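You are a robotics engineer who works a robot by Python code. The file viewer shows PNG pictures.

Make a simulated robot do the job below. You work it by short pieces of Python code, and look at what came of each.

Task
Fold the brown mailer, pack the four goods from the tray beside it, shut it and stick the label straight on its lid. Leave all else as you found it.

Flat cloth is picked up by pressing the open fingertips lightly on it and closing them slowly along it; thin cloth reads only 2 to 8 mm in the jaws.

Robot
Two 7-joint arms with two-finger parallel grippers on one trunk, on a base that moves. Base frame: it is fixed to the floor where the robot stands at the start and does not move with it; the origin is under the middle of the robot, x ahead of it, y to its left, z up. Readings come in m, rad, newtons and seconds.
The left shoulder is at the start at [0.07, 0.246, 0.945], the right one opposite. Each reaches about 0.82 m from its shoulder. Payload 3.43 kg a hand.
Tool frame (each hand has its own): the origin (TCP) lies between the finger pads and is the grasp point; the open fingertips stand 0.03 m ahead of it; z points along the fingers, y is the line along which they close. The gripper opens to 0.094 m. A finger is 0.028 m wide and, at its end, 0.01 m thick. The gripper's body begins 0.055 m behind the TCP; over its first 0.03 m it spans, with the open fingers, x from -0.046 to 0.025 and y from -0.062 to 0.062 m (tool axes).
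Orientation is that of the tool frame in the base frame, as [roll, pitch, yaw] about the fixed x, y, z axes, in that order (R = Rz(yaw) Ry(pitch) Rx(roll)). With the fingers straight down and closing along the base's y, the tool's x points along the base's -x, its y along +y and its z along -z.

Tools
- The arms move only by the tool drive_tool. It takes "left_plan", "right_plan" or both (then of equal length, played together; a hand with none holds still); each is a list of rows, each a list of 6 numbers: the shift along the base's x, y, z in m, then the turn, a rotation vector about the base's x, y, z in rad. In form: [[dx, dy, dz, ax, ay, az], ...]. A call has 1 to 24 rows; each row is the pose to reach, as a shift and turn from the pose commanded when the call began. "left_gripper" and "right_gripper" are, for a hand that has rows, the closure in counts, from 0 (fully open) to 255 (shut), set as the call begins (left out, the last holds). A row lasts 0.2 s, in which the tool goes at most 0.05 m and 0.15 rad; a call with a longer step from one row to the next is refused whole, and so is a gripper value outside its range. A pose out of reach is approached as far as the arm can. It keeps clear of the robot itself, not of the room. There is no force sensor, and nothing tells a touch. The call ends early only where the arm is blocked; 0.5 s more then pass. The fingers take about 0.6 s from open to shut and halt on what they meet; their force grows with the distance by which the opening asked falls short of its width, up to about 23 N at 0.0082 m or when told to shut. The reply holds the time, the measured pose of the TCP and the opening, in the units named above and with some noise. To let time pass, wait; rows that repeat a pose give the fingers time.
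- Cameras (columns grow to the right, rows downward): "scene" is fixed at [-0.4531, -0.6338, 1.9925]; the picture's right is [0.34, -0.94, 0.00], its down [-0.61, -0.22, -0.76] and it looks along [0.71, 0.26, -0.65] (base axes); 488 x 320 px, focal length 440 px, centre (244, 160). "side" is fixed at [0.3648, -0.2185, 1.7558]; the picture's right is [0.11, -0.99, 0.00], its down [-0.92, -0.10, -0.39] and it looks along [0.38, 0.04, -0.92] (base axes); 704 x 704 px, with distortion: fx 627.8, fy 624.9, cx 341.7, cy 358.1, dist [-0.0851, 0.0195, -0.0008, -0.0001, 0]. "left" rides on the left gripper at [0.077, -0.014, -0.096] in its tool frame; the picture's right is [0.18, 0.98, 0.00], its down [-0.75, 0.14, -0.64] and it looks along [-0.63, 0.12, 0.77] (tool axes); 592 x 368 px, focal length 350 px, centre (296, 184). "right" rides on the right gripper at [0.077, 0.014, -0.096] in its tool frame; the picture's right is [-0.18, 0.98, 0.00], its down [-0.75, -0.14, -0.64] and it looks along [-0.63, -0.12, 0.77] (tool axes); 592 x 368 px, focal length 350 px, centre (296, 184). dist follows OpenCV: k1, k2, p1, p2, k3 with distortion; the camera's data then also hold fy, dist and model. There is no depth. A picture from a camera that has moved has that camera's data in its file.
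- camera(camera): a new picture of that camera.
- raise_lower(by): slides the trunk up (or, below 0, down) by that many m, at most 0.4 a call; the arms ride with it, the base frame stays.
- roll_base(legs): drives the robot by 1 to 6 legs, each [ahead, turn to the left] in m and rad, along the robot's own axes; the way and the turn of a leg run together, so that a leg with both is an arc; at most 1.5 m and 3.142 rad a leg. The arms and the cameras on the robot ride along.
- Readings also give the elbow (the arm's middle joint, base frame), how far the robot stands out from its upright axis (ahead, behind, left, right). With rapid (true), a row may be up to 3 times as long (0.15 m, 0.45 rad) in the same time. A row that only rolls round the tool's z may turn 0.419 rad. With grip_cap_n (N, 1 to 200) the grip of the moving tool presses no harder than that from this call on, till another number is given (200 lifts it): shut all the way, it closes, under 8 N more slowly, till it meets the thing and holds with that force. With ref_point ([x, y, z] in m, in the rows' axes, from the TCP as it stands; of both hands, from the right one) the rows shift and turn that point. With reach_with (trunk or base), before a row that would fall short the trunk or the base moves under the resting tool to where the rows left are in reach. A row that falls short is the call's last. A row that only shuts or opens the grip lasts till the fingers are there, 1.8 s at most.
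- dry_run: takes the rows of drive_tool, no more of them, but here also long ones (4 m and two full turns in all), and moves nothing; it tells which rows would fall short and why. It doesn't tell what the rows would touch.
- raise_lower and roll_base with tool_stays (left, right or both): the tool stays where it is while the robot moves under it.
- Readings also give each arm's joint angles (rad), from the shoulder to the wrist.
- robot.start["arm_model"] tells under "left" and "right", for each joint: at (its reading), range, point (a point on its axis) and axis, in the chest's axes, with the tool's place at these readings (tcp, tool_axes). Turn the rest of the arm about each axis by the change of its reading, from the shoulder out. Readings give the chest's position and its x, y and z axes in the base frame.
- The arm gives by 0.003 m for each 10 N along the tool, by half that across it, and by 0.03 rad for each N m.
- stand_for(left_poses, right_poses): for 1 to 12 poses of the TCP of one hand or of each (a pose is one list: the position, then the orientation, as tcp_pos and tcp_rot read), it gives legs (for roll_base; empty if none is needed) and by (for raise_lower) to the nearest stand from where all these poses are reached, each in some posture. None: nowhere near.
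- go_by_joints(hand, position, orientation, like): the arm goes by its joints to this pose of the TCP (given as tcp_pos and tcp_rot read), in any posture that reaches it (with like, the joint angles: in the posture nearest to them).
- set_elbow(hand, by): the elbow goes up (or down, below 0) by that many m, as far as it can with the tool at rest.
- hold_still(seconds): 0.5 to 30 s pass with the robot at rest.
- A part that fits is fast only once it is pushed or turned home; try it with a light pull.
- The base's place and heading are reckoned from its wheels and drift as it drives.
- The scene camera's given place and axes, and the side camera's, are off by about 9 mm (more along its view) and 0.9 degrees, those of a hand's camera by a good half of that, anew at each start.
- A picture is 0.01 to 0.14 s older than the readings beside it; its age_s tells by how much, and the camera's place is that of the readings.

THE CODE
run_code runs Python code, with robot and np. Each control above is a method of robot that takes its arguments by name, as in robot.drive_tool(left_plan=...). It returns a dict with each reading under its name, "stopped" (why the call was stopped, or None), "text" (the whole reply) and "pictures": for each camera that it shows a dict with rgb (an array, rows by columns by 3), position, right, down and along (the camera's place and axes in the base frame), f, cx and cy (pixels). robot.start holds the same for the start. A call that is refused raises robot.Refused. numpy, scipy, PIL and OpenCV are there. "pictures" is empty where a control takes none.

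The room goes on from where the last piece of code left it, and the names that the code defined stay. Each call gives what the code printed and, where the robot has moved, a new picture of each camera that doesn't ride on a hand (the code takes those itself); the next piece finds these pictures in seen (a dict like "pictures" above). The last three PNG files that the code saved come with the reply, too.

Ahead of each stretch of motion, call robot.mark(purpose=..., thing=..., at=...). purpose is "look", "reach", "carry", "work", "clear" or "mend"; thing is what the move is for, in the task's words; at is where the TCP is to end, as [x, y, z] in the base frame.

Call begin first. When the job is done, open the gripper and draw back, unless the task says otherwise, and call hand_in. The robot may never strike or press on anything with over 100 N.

Request:
begin()

```text
The code runs in /workdir/runs/start0.
time_s: 0.0
left_tcp_pos: [0.4365, 0.1863, 0.9292]
left_tcp_rot: [-3.141, -0.001, -3.141]
left_width: 0.0941
left_joint angles: [2.96, 0.325, 0.384, 1.909, 0.014, -1.428, 0.901]
left_elbow: [0.147, 0.3299, 1.2127]
right_tcp_pos: [0.3367, -0.1233, 0.9221]
right_tcp_rot: [3.141, 0.001, -3.138]
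right_width: 0.094
right_joint angles: [2.96, 0.557, 0.75, 2.204, -0.129, -1.484, 1.391]
right_elbow: [0.1377, -0.3787, 1.1922]
trunk travel left (down, up): [-0.525, 0.315]
robot x, y, heading: [-0.0009, -0.0028, -0.003]
stands out: [0.497, 0.272, 0.397, 0.458]
chest position: [-0.0002, 0.0003, 0.944]
chest axes: [[1.0, 0.0, -0.0001], [0.0, 1.0, 0.0], [0.0001, 0.0, 1.0]]
at 0 s; pictures: scene, side
```

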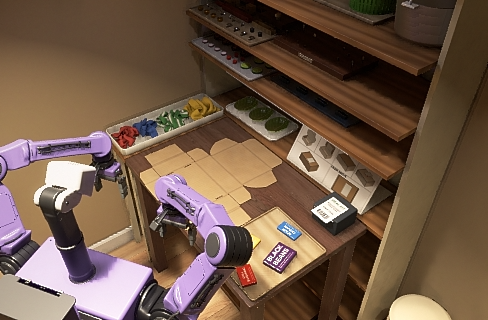

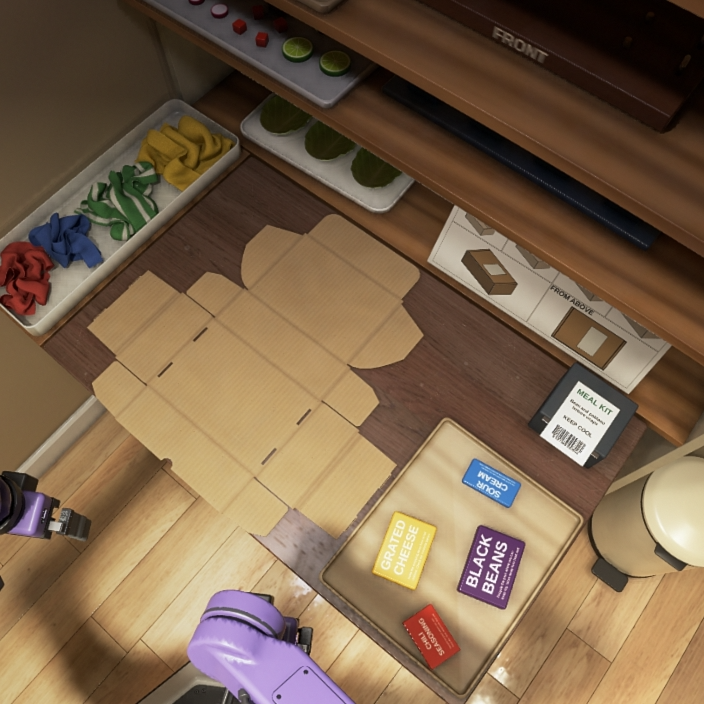

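```python
import numpy as np, cv2
from PIL import Image
print(robot.start.keys())
for k,v in robot.start.items():
    if k not in ('pictures','text'): print(k, v)
P=robot.start['pictures']
for k,p in P.items():
    print(k,{a:(b if a!='rgb' else b.shape) for a,b in p.items()})
def save(name,rgb,s=1,box=None):
    im=Image.fromarray(rgb)
    if box: im=im.crop(box)
    im=im.resize((int(im.width*s),int(im.height*s)),Image.LANCZOS)
    im.save(name)
save('a.png',P['scene']['rgb'],4,(100,80,420,320))
save('b.png',P['side']['rgb'],2,(0,100,704,704))
save('c.png',P['side']['rgb'],4,(410,180,690,480))
```

```text
dict_keys(['stopped', 'text', 'time_s', 'left_tcp_pos', 'left_tcp_rot', 'left_width', 'left_joint angles', 'left_elbow', 'right_tcp_pos', 'right_tcp_rot', 'right_width', 'right_joint angles', 'right_elbow', 'trunk travel left (down, up)', 'robot x, y, heading', 'stands out', 'chest position', 'chest axes', 'pictures', 'arm_model'])
stopped None
time_s 0.0
left_tcp_pos [0.4365, 0.1863, 0.9292]
left_tcp_rot [-3.141, -0.001, -3.141]
left_width 0.0941
left_joint angles [2.96, 0.325, 0.384, 1.909, 0.014, -1.428, 0.901]
left_elbow [0.147, 0.3299, 1.2127]
right_tcp_pos [0.3367, -0.1233, 0.9221]
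right_tcp_rot [3.141, 0.001, -3.138]
right_width 0.094
right_joint angles [2.96, 0.557, 0.75, 2.204, -0.129, -1.484, 1.391]
right_elbow [0.1377, -0.3787, 1.1922]
trunk travel left (down, up) [-0.525, 0.315]
robot x, y, heading [-0.0009, -0.0028, -0.003]
stands out [0.497, 0.272, 0.397, 0.458]
chest position [-0.0002, 0.0003, 0.944]
chest axes [[1.0, 0.0, -0.0001], [0.0, 1.0, 0.0], [0.0001, 0.0, 1.0]]
arm_model {'left': {'at': [2.96008, 0.32515, 0.3831, 1.90956, 0.01396, -1.42716, 0.90007], 'range': [[-1.15192, 2.96706], [-0.40143, 2.56563], [-2.56563, 2.56563], [0.03491, 2.51327], [-2.86234, 2.86234], [-2.86234, 2.86234], [-3.00197, 3.00197]], 'point': [[0.0699, 0.1771, 0.0001], [0.0699, 0.2463, 0.0001], [0.0848, 0.274, 0.081], [0.1471, 0.3283, 0.2685], [0.2493, 0.2866, 0.2559], [0.4367, 0.1864, 0.1747], [0.4367, 0.1864, 0.1197]], 'axis': [[0.0, -1.0, 0.0], [-0.9836, 0.0, 0.1804], [-0.171, -0.3194, -0.9321], [0.3143, 0.8789, -0.3589], [-0.8239, 0.4403, 0.3568], [-0.6785, -0.5385, 0.4996], [-0.0009, 0.0, 1.0]], 'slides': [False, False, False, False, False, False, False], 'tcp': [0.4368, 0.1864, -0.0153], 'tool_axes': [[-1.0, -0.0004, -0.0009], [-0.0004, 1.0, 0.0], [0.0009, 0.0, -1.0]]}, 'right': {'at': [2.96008, 0.55624, 0.74997, 2.204, -0.1295, -1.48318, 1.3919], 'range': [[-1.15192, 2.96706], [-0.40143, 2.56563], [-2.56563, 2.56563], [0.03491, 2.51327], [-2.86234, 2.86234], [-2.86234, 2.86234], [-3.00197, 3.00197]], 'point': [[0.0699, -0.1771, 0.0001], [0.0699, -0.2463, 0.0001], [0.0832, -0.2921, 0.0726], [0.1375, -0.382, 0.2485], [0.213, -0.3011, 0.2386], [0.3362, -0.1239, 0.1669], [0.3362, -0.1239, 0.1119]], 'axis': [[0.0, -1.0, 0.0], [0.9836, 0.0, -0.1804], [0.1532, -0.528, 0.8353], [-0.6008, 0.6214, 0.503], [0.5418, 0.7791, -0.3153], [0.8526, -0.1531, -0.4996], [0.0007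, 0.0001, -1.0]], 'slides': [False, False, False, False, False, False, False], 'tcp': [0.3363, -0.1238, -0.0231], 'tool_axes': [[-1.0, -0.0011, -0.0007], [-0.0011, 1.0, 0.0001], [0.0007, 0.0001, -1.0]]}}
scene {'position': array([-0.4531, -0.6338,  1.9925]), 'right': array([ 0.3416, -0.9398,  0.    ]), 'down': array([-0.6113, -0.2222, -0.7596]), 'along': array([ 0.7139,  0.2595, -0.6504]), 'f': 439.6, 'cx': 244.0, 'cy': 160.0, 'age_s': 0.127, 'rgb': (320, 488, 3)}
right {'position': array([ 0.2604, -0.1095,  1.0186]), 'right': array([ 0.1825,  0.9832, -0.0013]), 'down': array([ 0.7538, -0.1391,  0.6423]), 'along': array([ 0.6312, -0.1182, -0.7665]), 'f': 349.8, 'cx': 296.0, 'cy': 184.0, 'age_s': 0.043, 'rgb': (368, 592, 3)}
left {'position': array([0.3619, 0.171 , 1.0244]), 'right': array([-1.838e-01,  9.829e-01, -6.000e-04]), 'down': array([0.7532, 0.1412, 0.6425]), 'along': array([ 0.6316,  0.1177, -0.7663]), 'f': 349.8, 'cx': 296.0, 'cy': 184.0, 'age_s': 0.042, 'rgb': (368, 592, 3)}
side {'position': array([ 0.3648, -0.2185,  1.7558]), 'right': array([ 0.1102, -0.9939,  0.    ]), 'down': array([-0.9172, -0.1017, -0.3851]), 'along': array([ 0.3828,  0.0425, -0.9229]), 'f': 627.8, 'cx': 341.7, 'cy': 358.1, 'fy': 624.9, 'dist': array([-0.0851,  0.0195, -0.0008, -0.0001,  0.    ]), 'model': 'radial', 'age_s': 0.058, 'rgb': (704, 704, 3)}
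at 0 s; pictures: a.png, b.png, c.png
```

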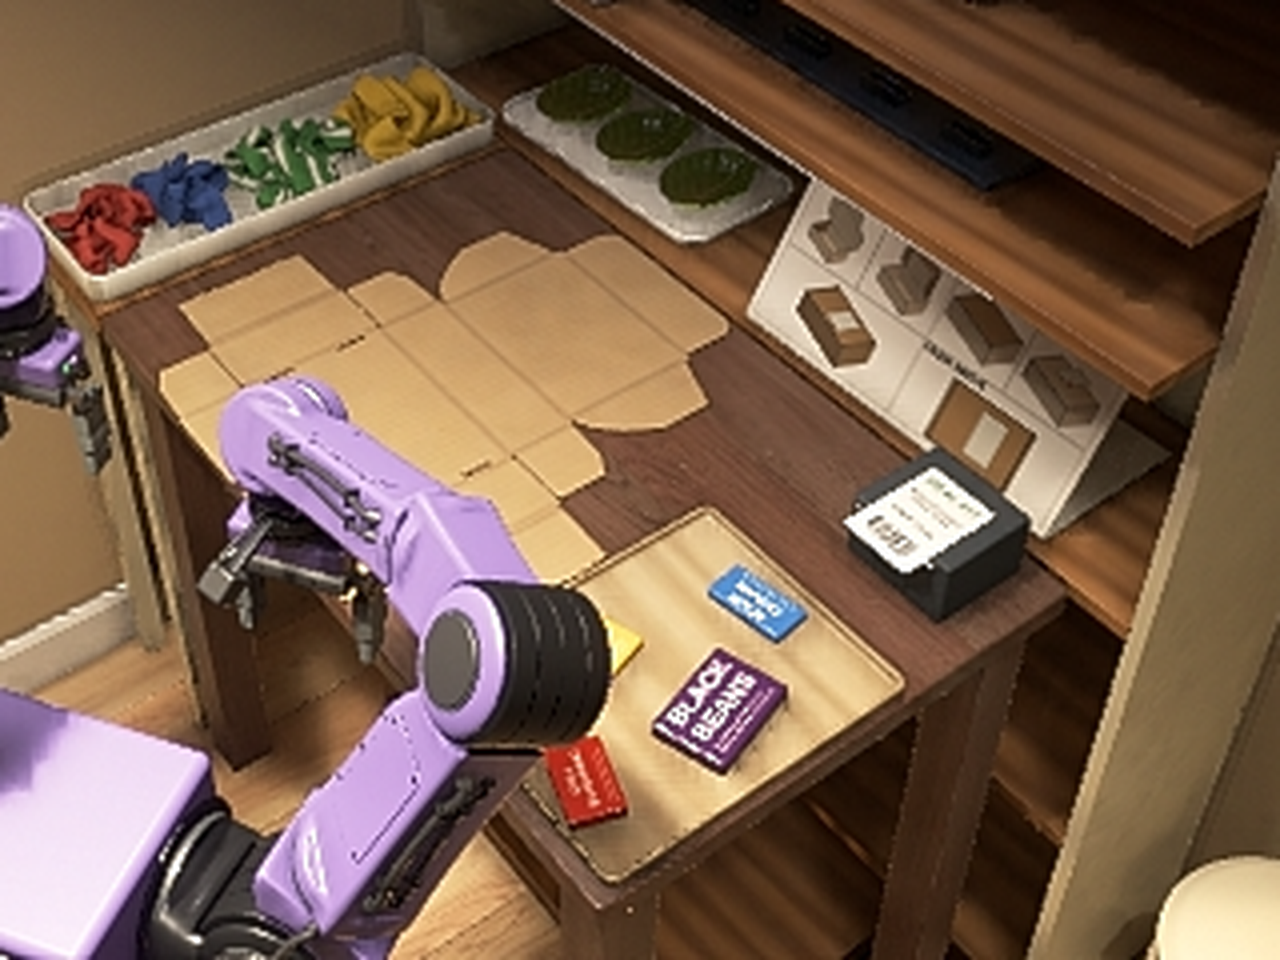

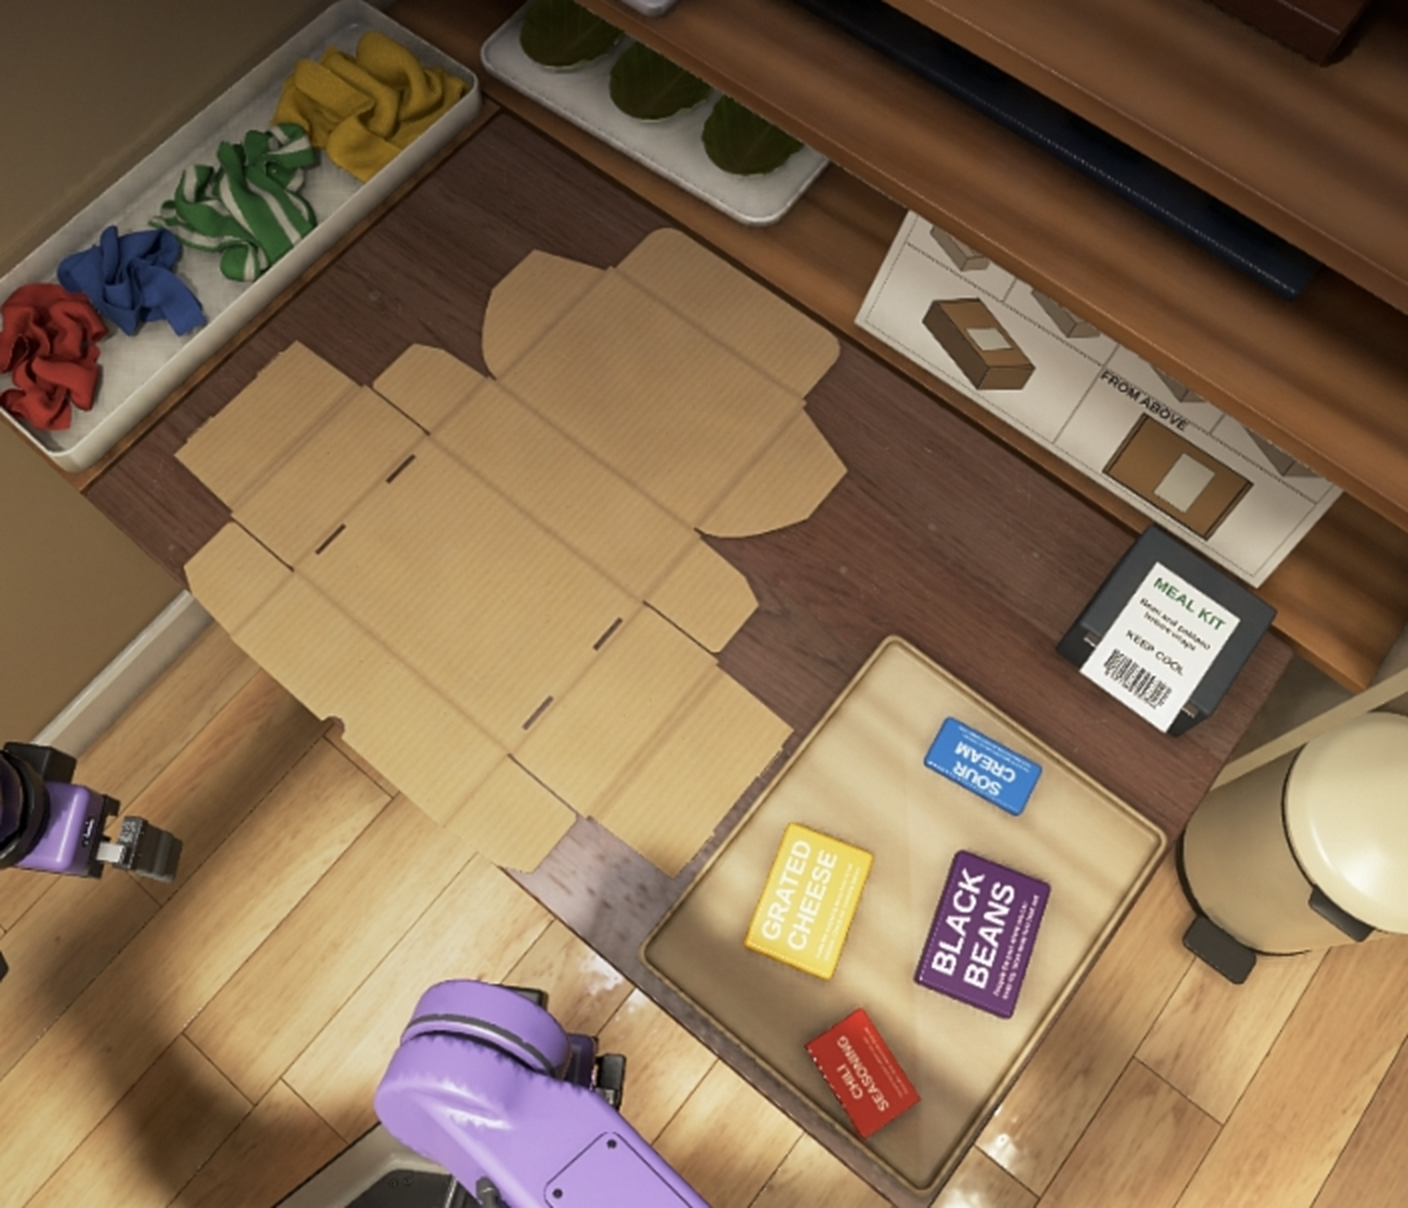

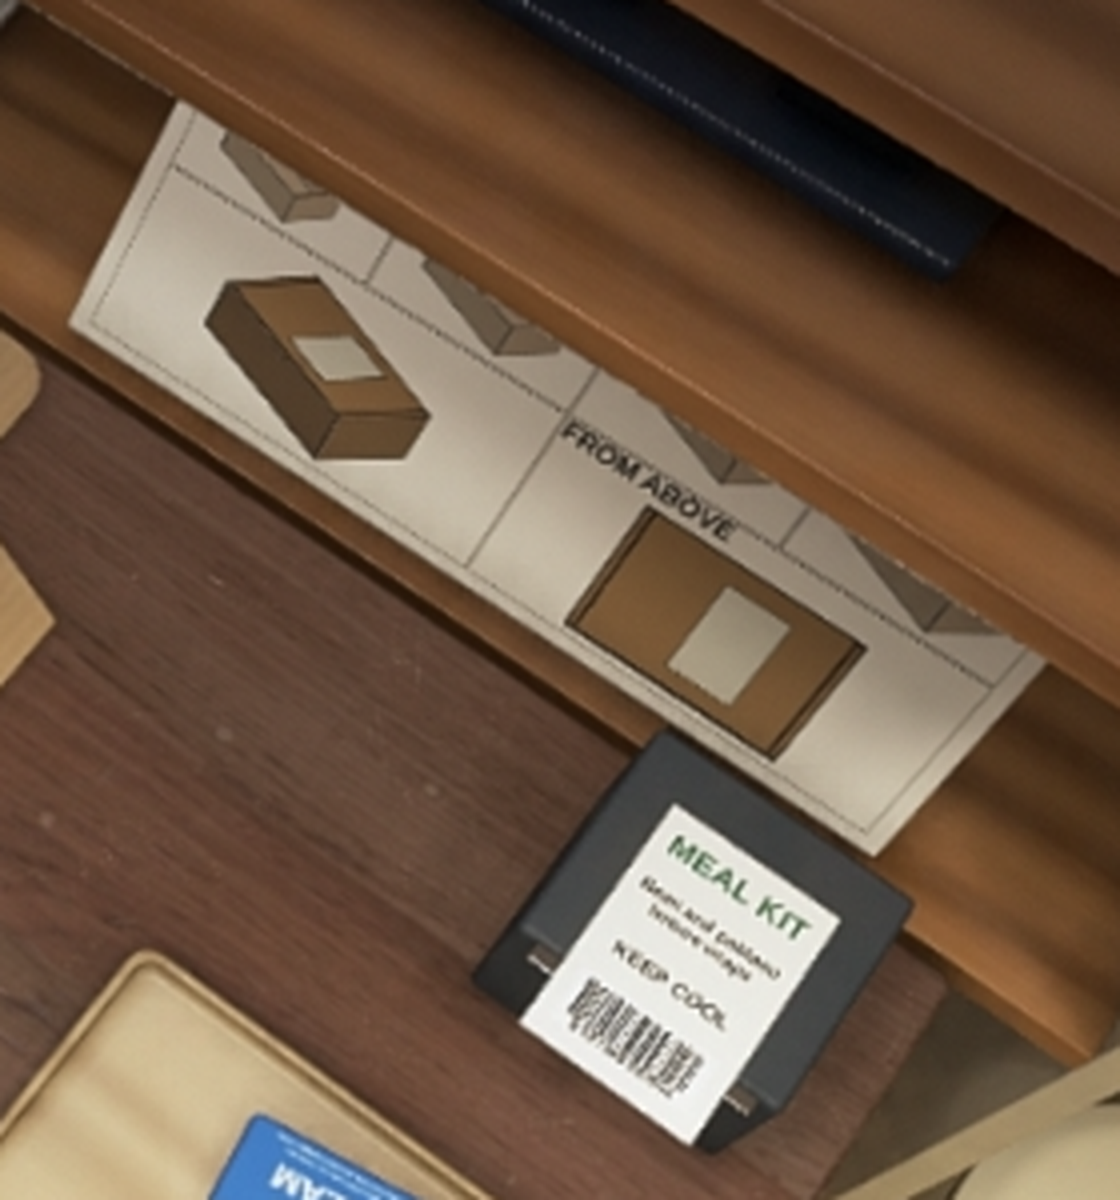

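```python
save('a.png',P['left']['rgb'],2)
save('b.png',P['right']['rgb'],2)
save('c.png',P['scene']['rgb'],10,(280,115,400,220))
```

```text
at 0 s; pictures: a.png, b.png, c.png
```

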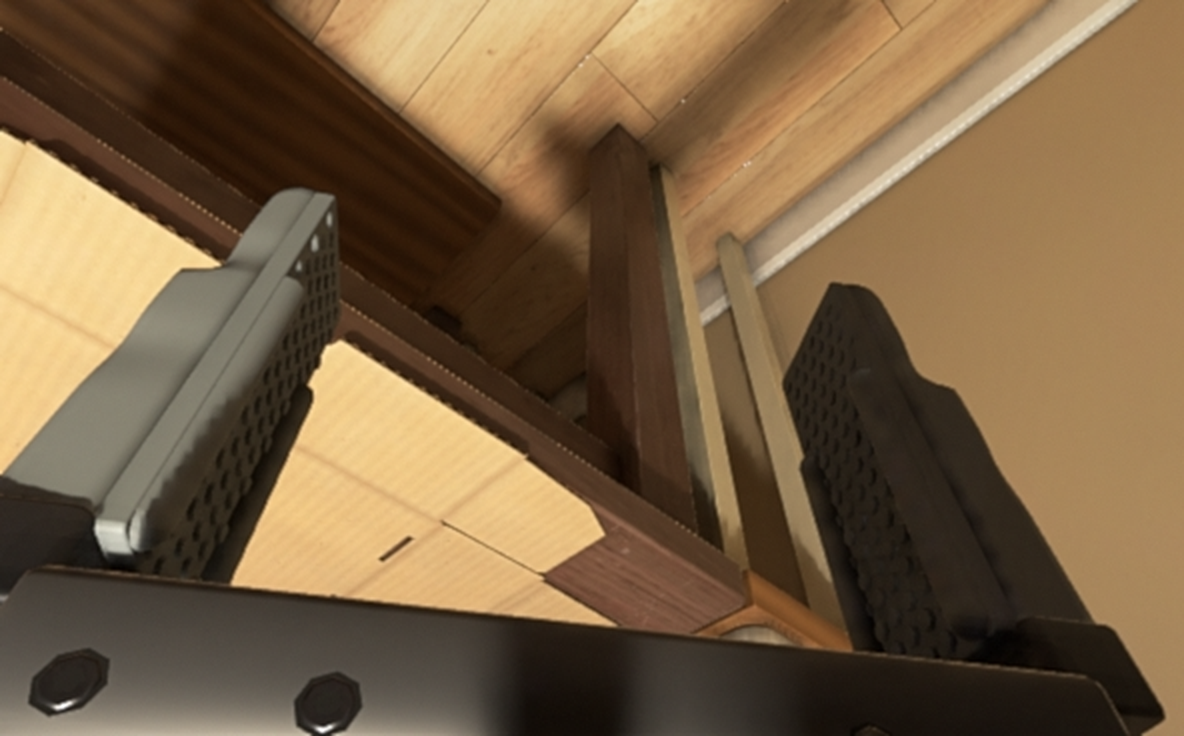

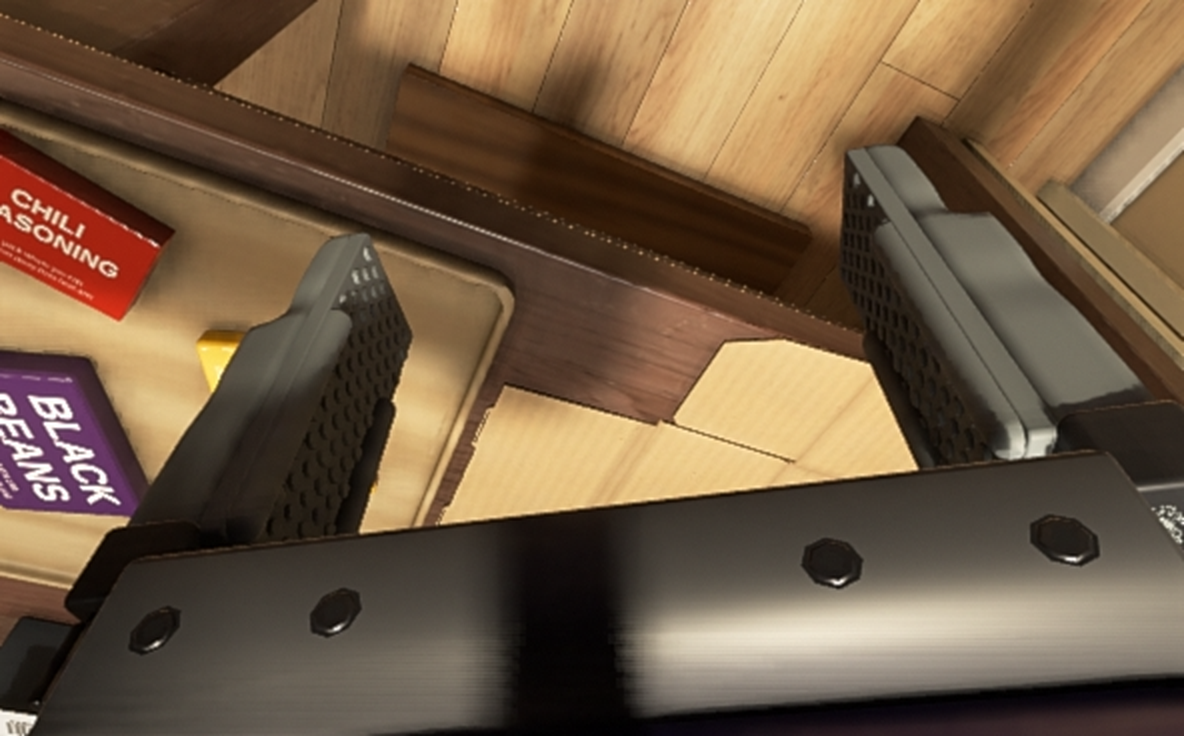

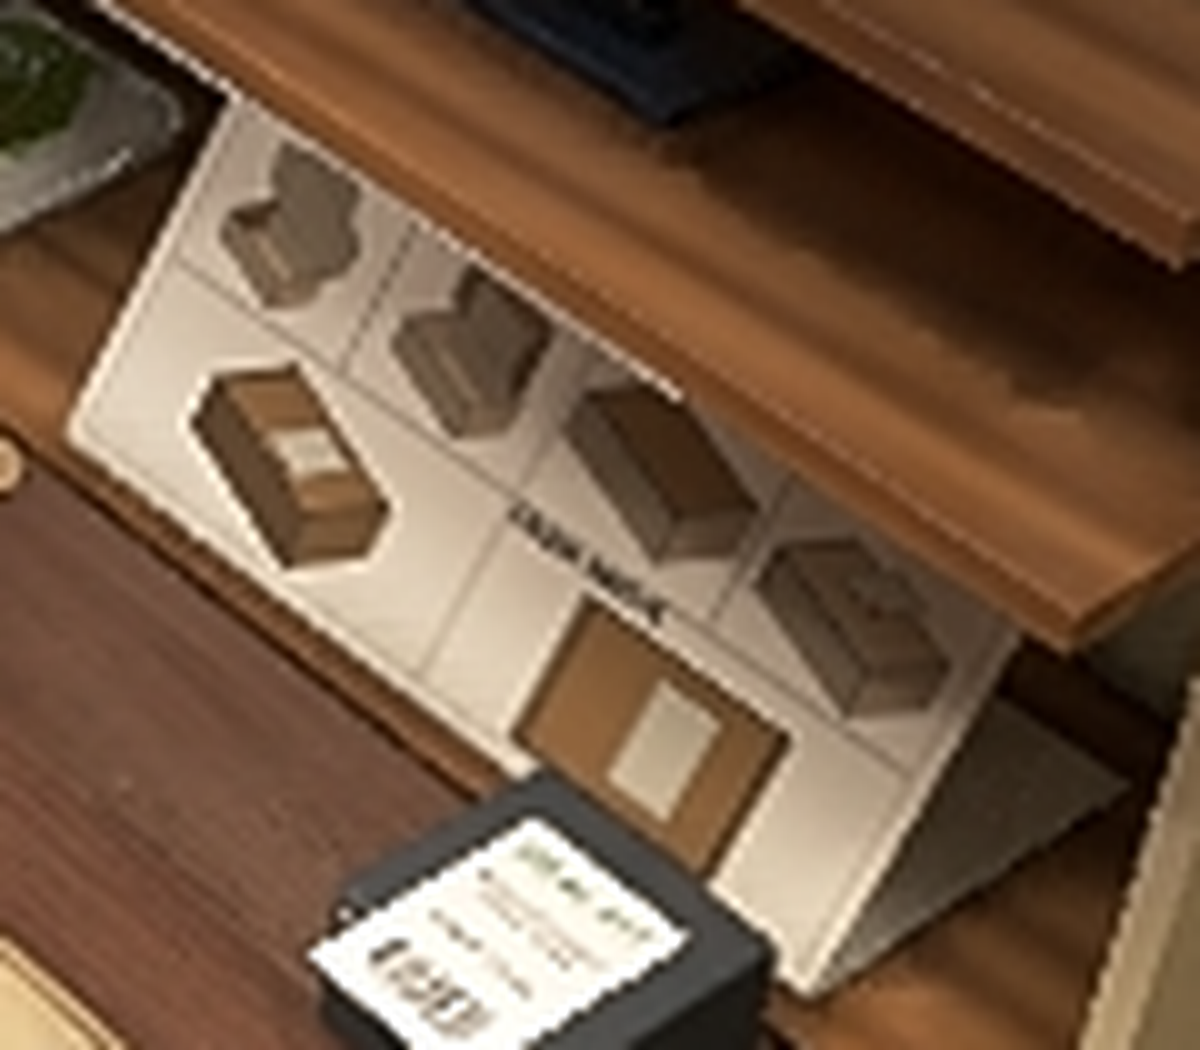

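```python
def ray(p,uv):
    u,v=uv
    if 'dist' in p:
        K=np.array([[p['f'],0,p['cx']],[0,p['fy'],p['cy']],[0,0,1]])
        x,y=cv2.undistortPoints(np.array([[[u,v]]],float),K,np.array(p['dist'])).ravel()
    else:
        x=(u-p['cx'])/p['f']; y=(v-p['cy'])/p['f']
    d=x*np.array(p['right'])+y*np.array(p['down'])+np.array(p['along'])
    return np.array(p['position']),d/np.linalg.norm(d)
def proj(p,X):
    X=np.atleast_2d(X)-np.array(p['position'])
    x=X@np.array(p['right']);y=X@np.array(p['down']);z=X@np.array(p['along'])
    x=x/z;y=y/z
    if 'dist' in p:
        k1,k2,p1,p2,k3=p['dist'];r2=x*x+y*y;g=1+k1*r2+k2*r2*r2+k3*r2**3
        x,y=x*g+2*p1*x*y+p2*(r2+2*x*x),y*g+p1*(r2+2*y*y)+2*p2*x*y
    return np.stack([x*p['f']+p['cx'],y*p.get('fy',p['f'])+p['cy']],1)
def tri(obs):
    A=np.zeros((3,3));b=np.zeros(3)
    for p,uv in obs:
        o,d=ray(p,uv);M=np.eye(3)-np.outer(d,d);A+=M;b+=M@o
    X=np.linalg.solve(A,b)
    return X,[np.round(proj(p,X)[0]-np.array(uv),1) for p,uv in obs]
def onz(p,uv,z):
    o,d=ray(p,uv);return o+d*(z-o[2])/d[2]
np.set_printoptions(precision=4,suppress=True,linewidth=160)
S=lambda x,y:(P['side'],(x/2,y/2+100))
C=lambda x,y:(P['scene'],(x/4+100,y/4+80))
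L=lambda x,y:(P['left'],(x/2,y/2))
R_=lambda x,y:(P['right'],(x/2,y/2))
for n,o in dict(
 FLcorner=[S(293,569),L(443,522)],
 slotLF=[S(330,539),L(396,549)],
 frontwallL=[S(232,637),L(527,456)],
 FR=[S(510,756),R_(795,461)],
 RinnerF=[S(676,877),R_(505,386)],
 LinnerF=[S(176,455),C(180,303)],
 LinnerB=[S(297,340),C(300,255)],
 BL=[S(429,433),C(381,327)],
 BR=[S(645,603),C(513,457)],
 wingR=[S(847,470),C(708,402)],
 lidR=[S(696,529),C(573,421)],
 tableFL=[S(85,490),C(103,318),L(746,606)],
 tableBL=[S(498,112),C(507,148)],
 ).items():
    print(n,*tri(o))
```

```text
FLcorner [0.6865 0.1461 0.7808] [array([-0.8, -0.6]), array([-1.1, -1. ])]
slotLF [0.7164 0.1207 0.7811] [array([-0.8, -0.6]), array([-1. , -0.9])]
frontwallL [0.6226 0.1841 0.7818] [array([-1.6, -1. ]), array([-2.2, -1.9])]
FR [ 0.5545 -0.056   0.7628] [array([-1.5, -0.2]), array([-2.2,  0.1])]
RinnerF [ 0.4774 -0.1974  0.7575] [array([-1.8, -1.2]), array([-3.3, -0.8])]
LinnerF [0.7938 0.2873 0.7451] [array([ 1.6, -0.2]), array([-0.6, -0.1])]
LinnerB [0.9316 0.2111 0.73  ] [array([ 1.4, -0.2]), array([-0.6, -0.1])]
BL [0.8469 0.0677 0.731 ] [array([ 0.6, -0.2]), array([-0.2, -0. ])]
BR [ 0.7022 -0.1474  0.7395] [array([-0.5,  0.2]), array([ 0.2, -0. ])]
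wingR [ 0.8441 -0.3098  0.7429] [array([-1. ,  0.6]), array([ 0.4, -0.2])]
lidR [ 0.7779 -0.1834  0.7331] [array([-0.2,  0.1]), array([ 0.1, -0. ])]
tableFL [0.7347 0.3415 0.773 ] [array([2.8, 2.8]), array([-0.3, -3.3]), array([ 0.4, -7.1])]
tableBL [1.2386 0.0747 0.7103] [array([ 0.3, -0.1]), array([-0.1,  0. ])]
at 0 s; pictures: none, as the robot has not moved
```

```python
def grab(cam,n=1):
    ps=[robot.camera(camera=cam)['pictures'][cam] for i in range(n)]
    p=dict(ps[-1]); p['rgb']=np.mean([q['rgb'].astype(float) for q in ps],0).round().astype(np.uint8)
    for k in ('position','right','down','along'): p[k]=np.mean([q[k] for q in ps],0)
    return p
P0={c:grab(c,4) for c in ('side','scene','left','right')}
save('a.png',P0['side']['rgb'],5,(70,250,290,480))
save('b.png',P0['side']['rgb'],5,(200,350,420,560))
save('c.png',P0['side']['rgb'],5,(220,190,440,400))
```

```text
at 0 s; pictures: a.png, b.png, c.png
```

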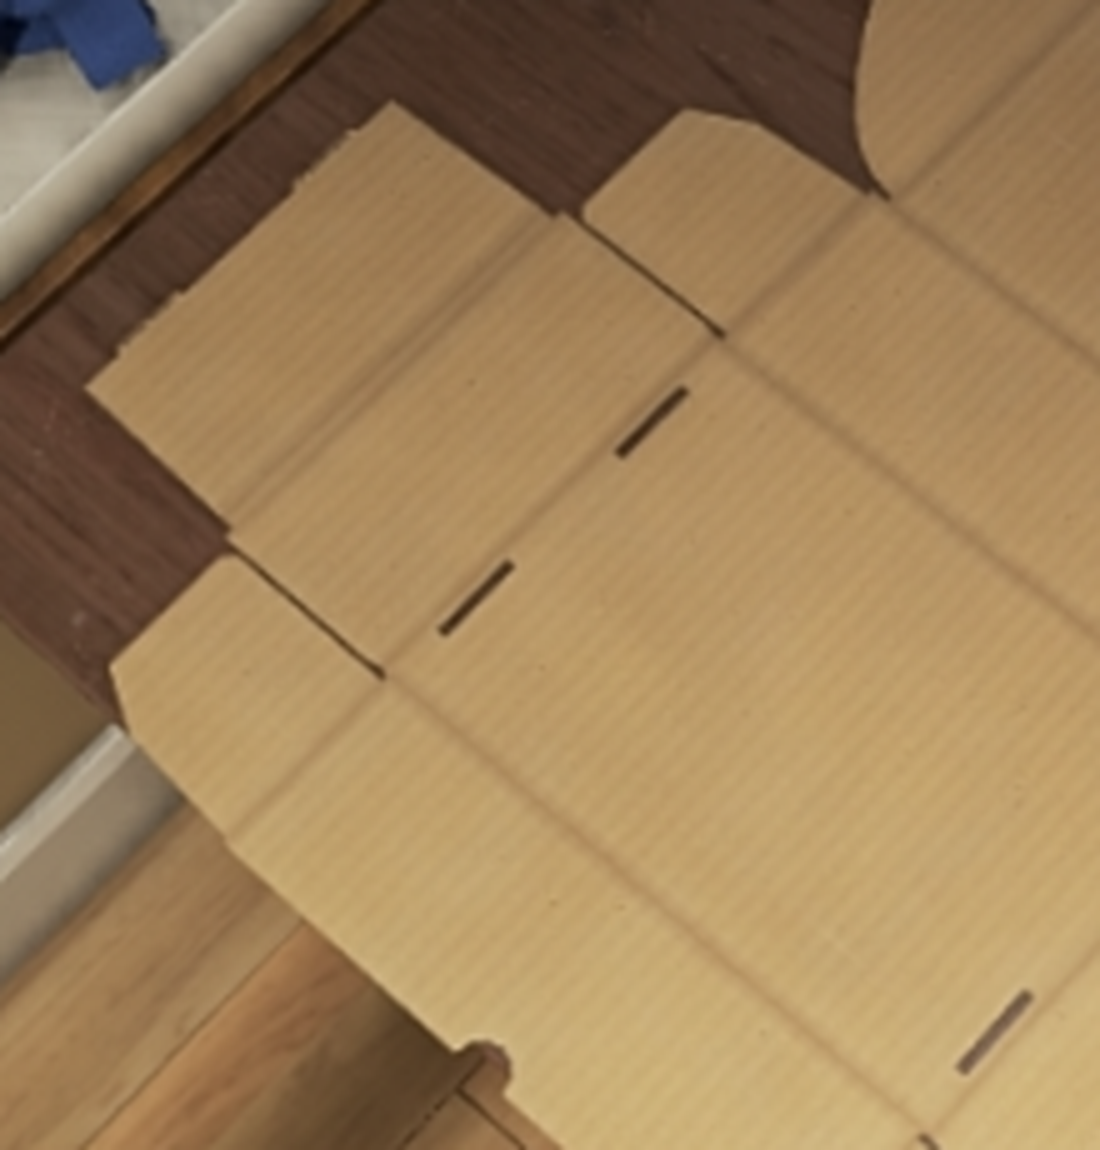

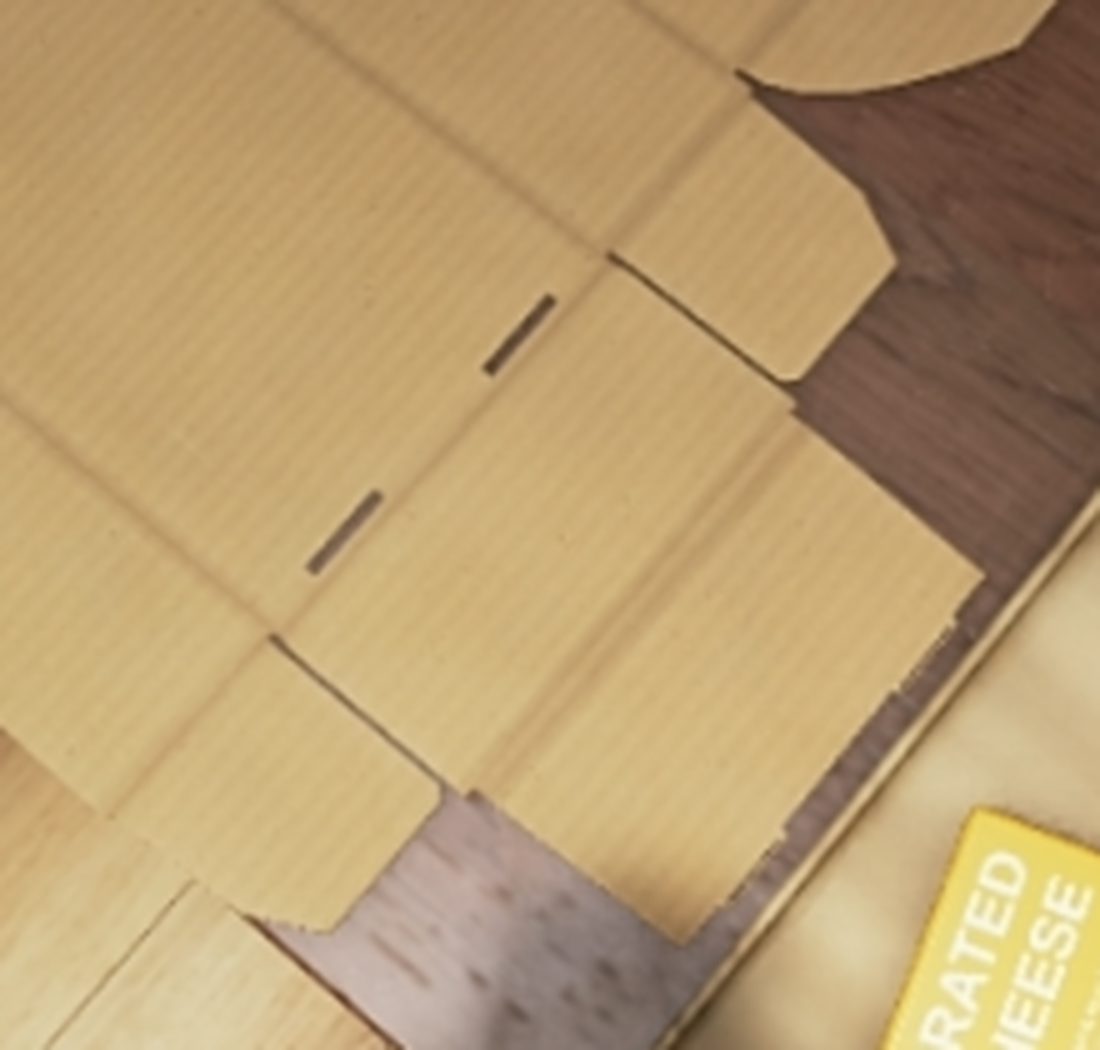

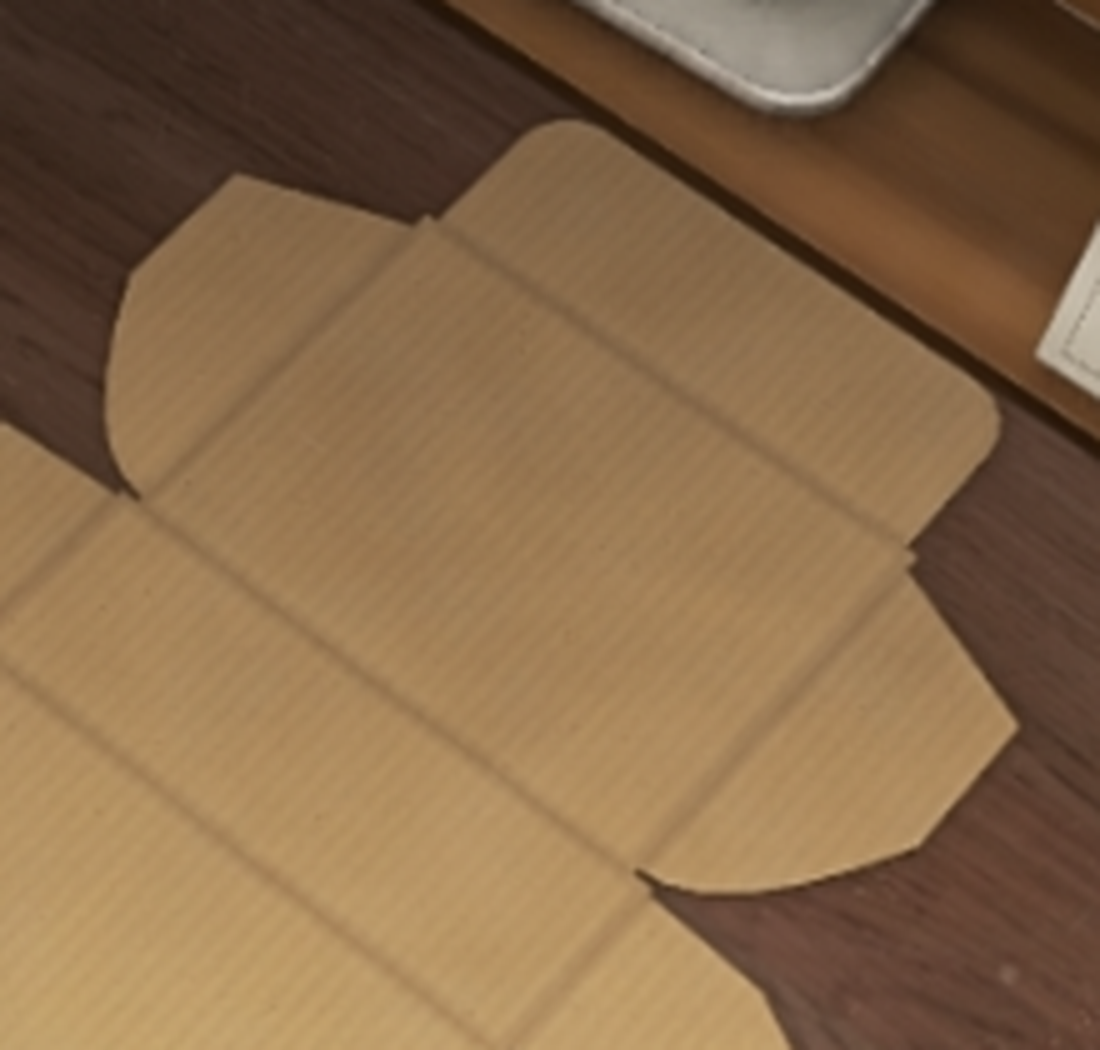

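```python
save('a.png',P0['left']['rgb'],4,(120,130,420,330))
save('b.png',P0['right']['rgb'],4,(180,110,480,280))
save('c.png',P0['scene']['rgb'],7,(120,105,300,260))
```

```text
at 0 s; pictures: a.png, b.png, c.png
```

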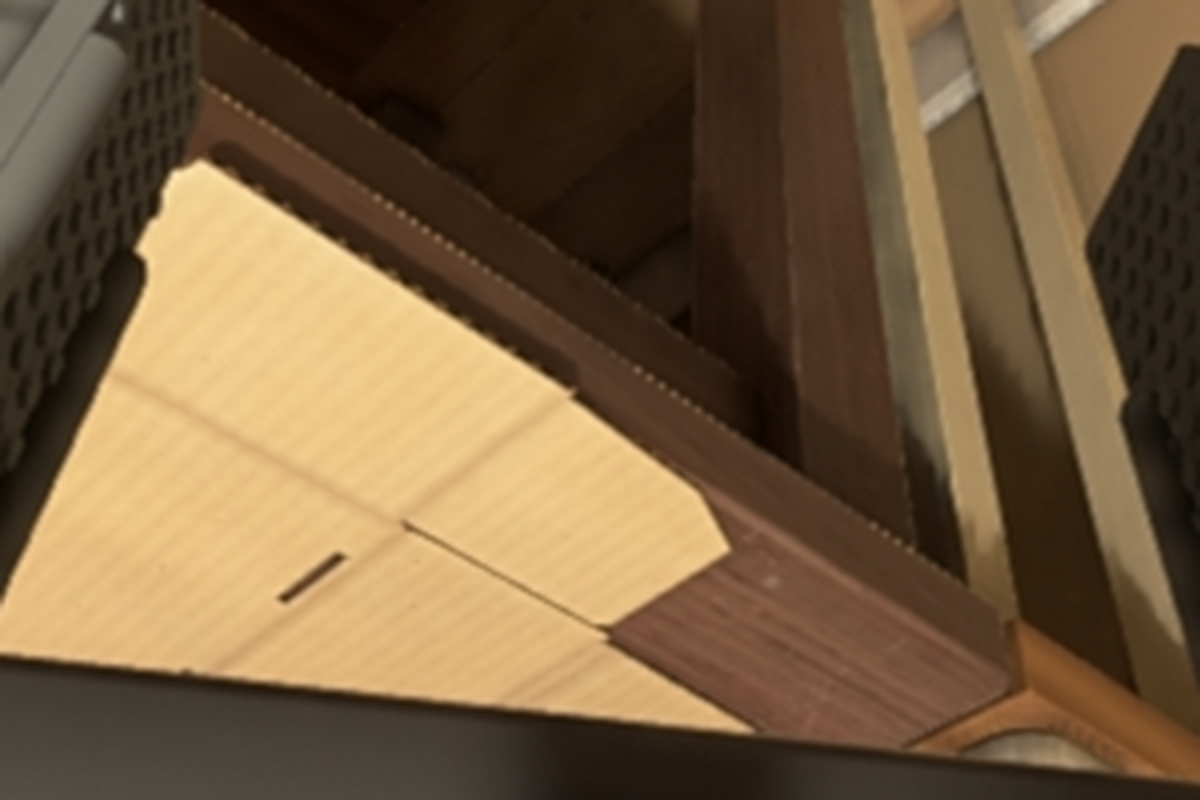

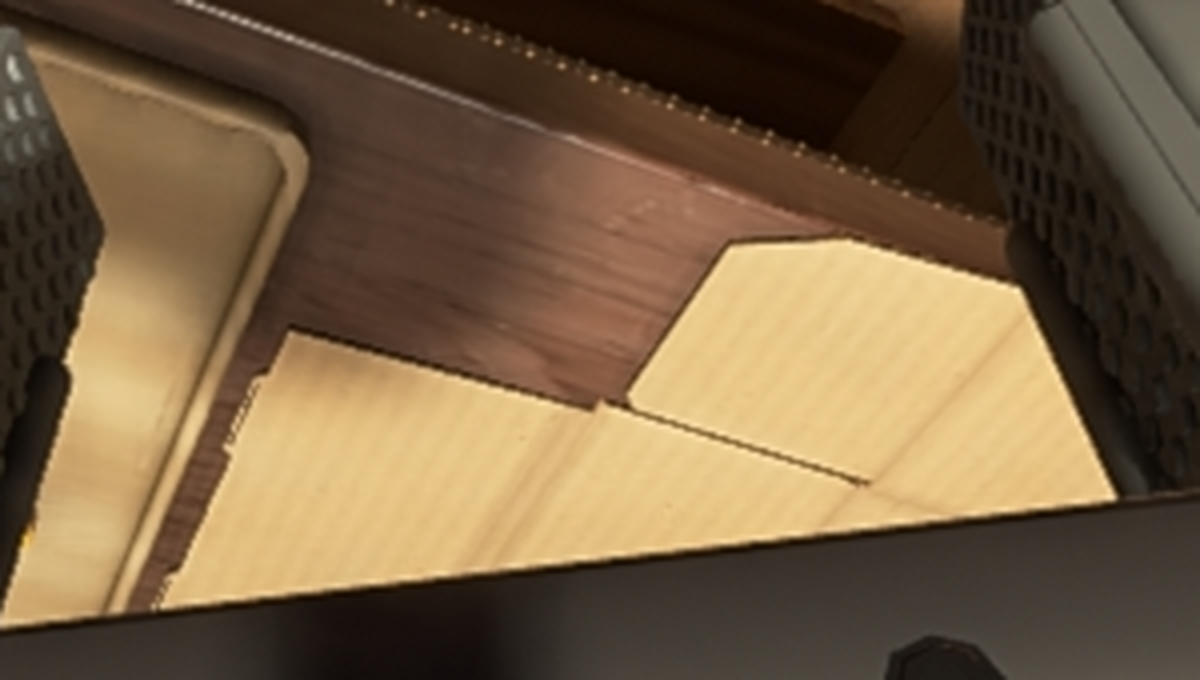

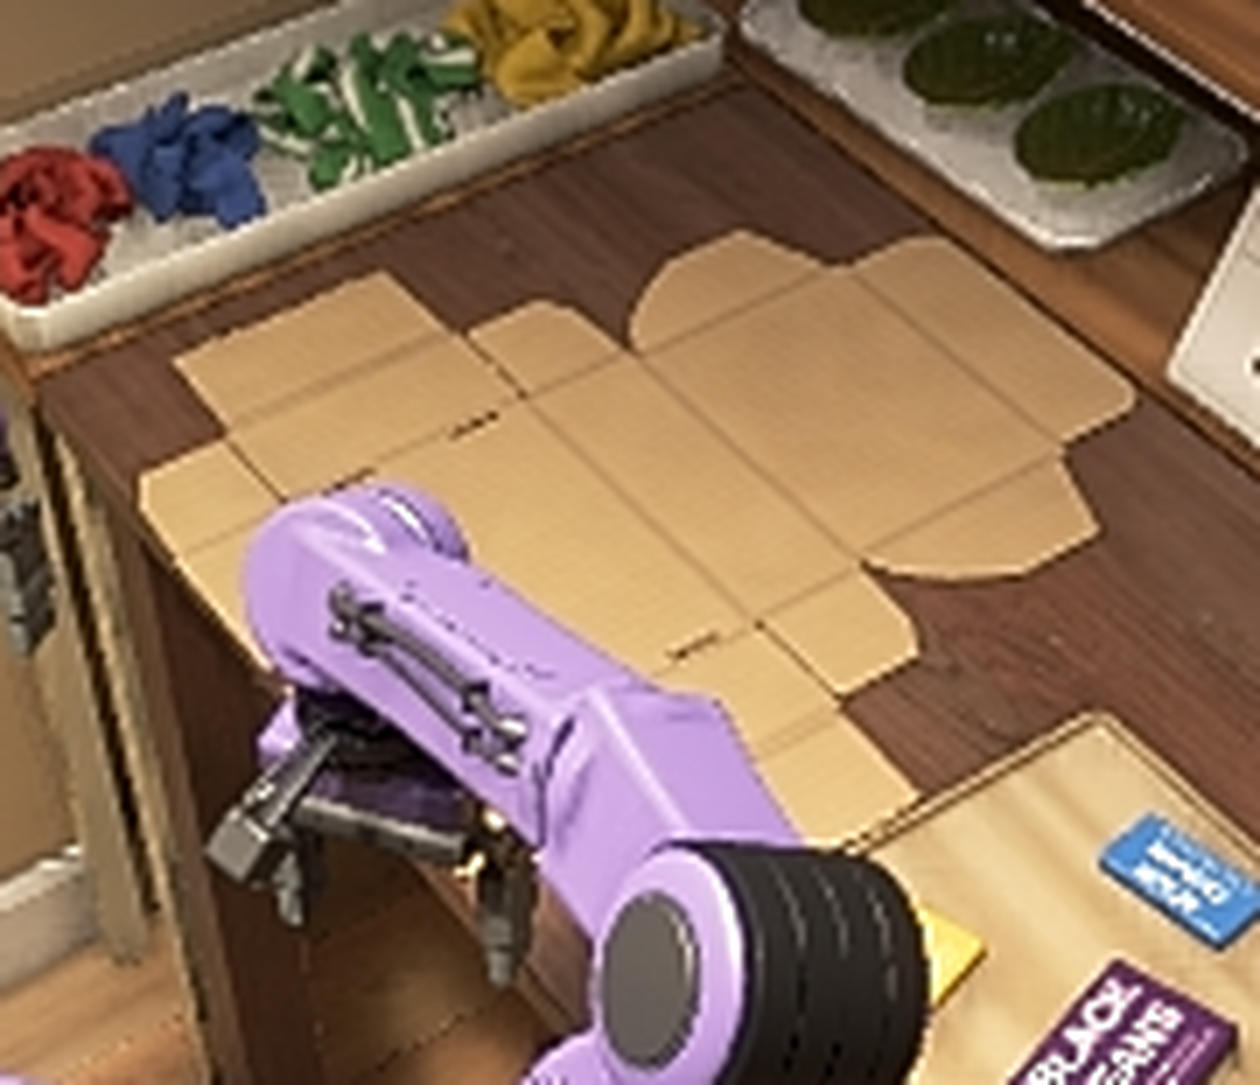

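```python
from scipy.spatial.transform import Rotation as Rot
from scipy.optimize import least_squares
A=lambda x,y:('side',(x/5+70,y/5+250)); B=lambda x,y:('side',(x/5+200,y/5+350)); Cc=lambda x,y:('side',(x/5+220,y/5+190))
Lf=lambda x,y:('left',(x/4+120,y/4+130)); Rt=lambda x,y:('right',(x/4+180,y/4+110)); Sc=lambda x,y:('scene',(x/7+120,y/7+105))
OBS0=dict(
FL=[A(385,678),Lf(402,522)], sLFa=[A(442,633),Lf(345,556)], sLFb=[A(512,565),Lf(280,601)],
eFL=[A(110,665),Lf(733,549),Sc(140,478)], oLF=[A(228,540),Lf(606,640),Sc(225,441)], fwL=[A(228,848),Lf(572,392)],
iLF=[A(85,388),Sc(173,358)], iLB=[A(393,100),Sc(385,270)], BL=[A(724,336),Sc(524,398)], sLB=[A(652,422),Sc(474,425)],
wL=[Cc(238,175),Sc(743,229)], wR=[Cc(1019,726),Sc(1100,528)], hR=[Cc(637,872),Sc(861,562)], BR=[B(608,254),Sc(755,622)],
sRB=[B(520,335),Sc(693,647)], eBR=[B(897,263),Sc(921,652)], iRB=[B(986,576),Sc(919,793)], FR=[B(270,635),Rt(871,484)],
oRF=[B(467,798),Rt(604,401)], iRF=[B(683,945),Rt(290,329)], eFR=[B(330,934),Rt(730,243)])
def adj(p,x):
    q=dict(p);Rm=Rot.from_rotvec(x[3:6]).as_matrix()
    q['position']=np.array(p['position'])+x[:3]
    for k in('right','down','along'): q[k]=Rm@np.array(p[k])
    return q
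cams=['side','scene','left','right']; names=list(OBS0)
X0=np.array([onz(P0['side'],OBS0[n][0][1],0.76)[:2] for n in names])
rt=np.array(robot.start['right_tcp_pos'])
def res(x):
    r=[];Q={}
    for i,c in enumerate(cams):
        d=x[6*i:6*i+6];Q[c]=adj(P0[c],d);s=1 if i<2 else .55
        r+=list(d[:3]/(0.007*s))+list(d[3:]/(np.radians(.6)*s))
    z=x[24];XY=x[25:].reshape(-1,2);D={n:XY[i] for i,n in enumerate(names)}
    for i,n in enumerate(names):
        for c,uv in OBS0[n]: r+=list((proj(Q[c],[*XY[i],z])[0]-uv)/0.5)
    for sy,uv in ((-1,Sc(500,985)),(1,Sc(292,922))):
        r+=list((proj(Q['scene'],rt+[0,sy*0.051,-0.03])[0]-uv[1])/1.2)
    # rectangle
    a=D['iRF']-D['iLF'];b=D['iRB']-D['iLB'];c=D['iLB']-D['iLF'];d=D['iRB']-D['iRF']
    r+=list((a-b)/0.001)+[(a+b)@(c+d)/np.linalg.norm(a+b)/2/0.001]
    return np.array(r)
sol=least_squares(res,np.r_[np.zeros(24),0.76,X0.ravel()])
x=sol.x;cov=np.linalg.inv(sol.jac.T@sol.jac)
print(sol.cost,x[:24].reshape(4,6),x[24],np.sqrt(cov[24,24]))
Q0={c:adj(P0[c],x[6*i:6*i+6]) for i,c in enumerate(cams)}
D={n:x[25+2*i:27+2*i] for i,n in enumerate(names)}
a=D['iRF']-D['iLF']+D['iRB']-D['iLB'];yaw0=np.arctan2(a[1],a[0])+np.pi/2
c0=(D['iRF']+D['iLF']+D['iRB']+D['iLB'])/4;zt=x[24]
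print('yaw',np.degrees(yaw0),'centre',c0)
Rb=np.array([[np.cos(yaw0),-np.sin(yaw0)],[np.sin(yaw0),np.cos(yaw0)]])
for n in names: print(n,(Rb.T@(D[n]-c0)*1000).round(1))
def topview(p,c,yaw,z,xr,yr,res=0.0007,grid=0.05):
    xs=np.arange(xr[1],xr[0],-res);ys=np.arange(yr[1],yr[0],-res)
    Xg,Yg=np.meshgrid(xs,ys,indexing='ij')
    W=np.stack([c[0]+np.cos(yaw)*Xg-np.sin(yaw)*Yg,c[1]+np.sin(yaw)*Xg+np.cos(yaw)*Yg,np.full_like(Xg,z)],-1)
    uv=(proj(p,W.reshape(-1,3)).reshape(*Xg.shape,2)-0.5).astype(np.float32)
    im=cv2.remap(p['rgb'],uv[...,0],uv[...,1],cv2.INTER_CUBIC)
    if grid:
        for gx in np.arange(np.ceil(xr[0]/grid)*grid,xr[1],grid):
            r=int(round((xr[1]-gx)/res));cv2.putText(im,'%d'%round(gx*1000),(2,r+4),0,0.4,(0,255,255),1)
            for gy in np.arange(np.ceil(yr[0]/grid)*grid,yr[1],grid):
                cc=int(round((yr[1]-gy)/res));cv2.drawMarker(im,(cc,r),(0,255,255),cv2.MARKER_CROSS,5,1)
        for gy in np.arange(np.ceil(yr[0]/grid)*grid,yr[1],grid):
            cv2.putText(im,'%d'%round(gy*1000),(int((yr[1]-gy)/res)-12,12),0,0.4,(0,255,255),1)
    return im
save('a.png',topview(Q0['side'],c0,yaw0,zt,(-0.22,0.48),(-0.66,0.42)))
```

```text
17.541802190750804 [[ 0.0028  0.0013 -0.0007  0.0008 -0.0051 -0.0114]
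 [ 0.0058 -0.0034  0.0022  0.0084 -0.0051 -0.0052]
 [ 0.0013 -0.     -0.0029 -0.0008  0.0032  0.0034]
 [ 0.0045 -0.0037  0.0062 -0.0022 -0.0061 -0.0021]] 0.7683338849965055 0.0035768940535242434
yaw -33.61586582402987 centre [ 0.7025 -0.0018]
FL [-84.2 121.9]
sLFa [-60.  119.2]
sLFb [-27.1 118.2]
eFL [-141.8  199.1]
oLF [-82.8 202.3]
fwL [-160.1  120.5]
iLF [-75.7 286. ]
iLB [ 75.7 285.7]
BL [ 82.6 123. ]
sLB [ 42.6 119.2]
wL [287.  181.7]
wR [ 287.5 -182.7]
hR [ 160.6 -115.4]
BR [  82.5 -123.1]
sRB [  42.6 -118.9]
eBR [ 141.  -199.4]
iRB [  75.5 -286.1]
FR [ -83.9 -122.9]
oRF [ -83.5 -204. ]
iRF [ -75.5 -285.6]
eFR [-141.4 -199.8]
at 0 s; pictures: a.png
```

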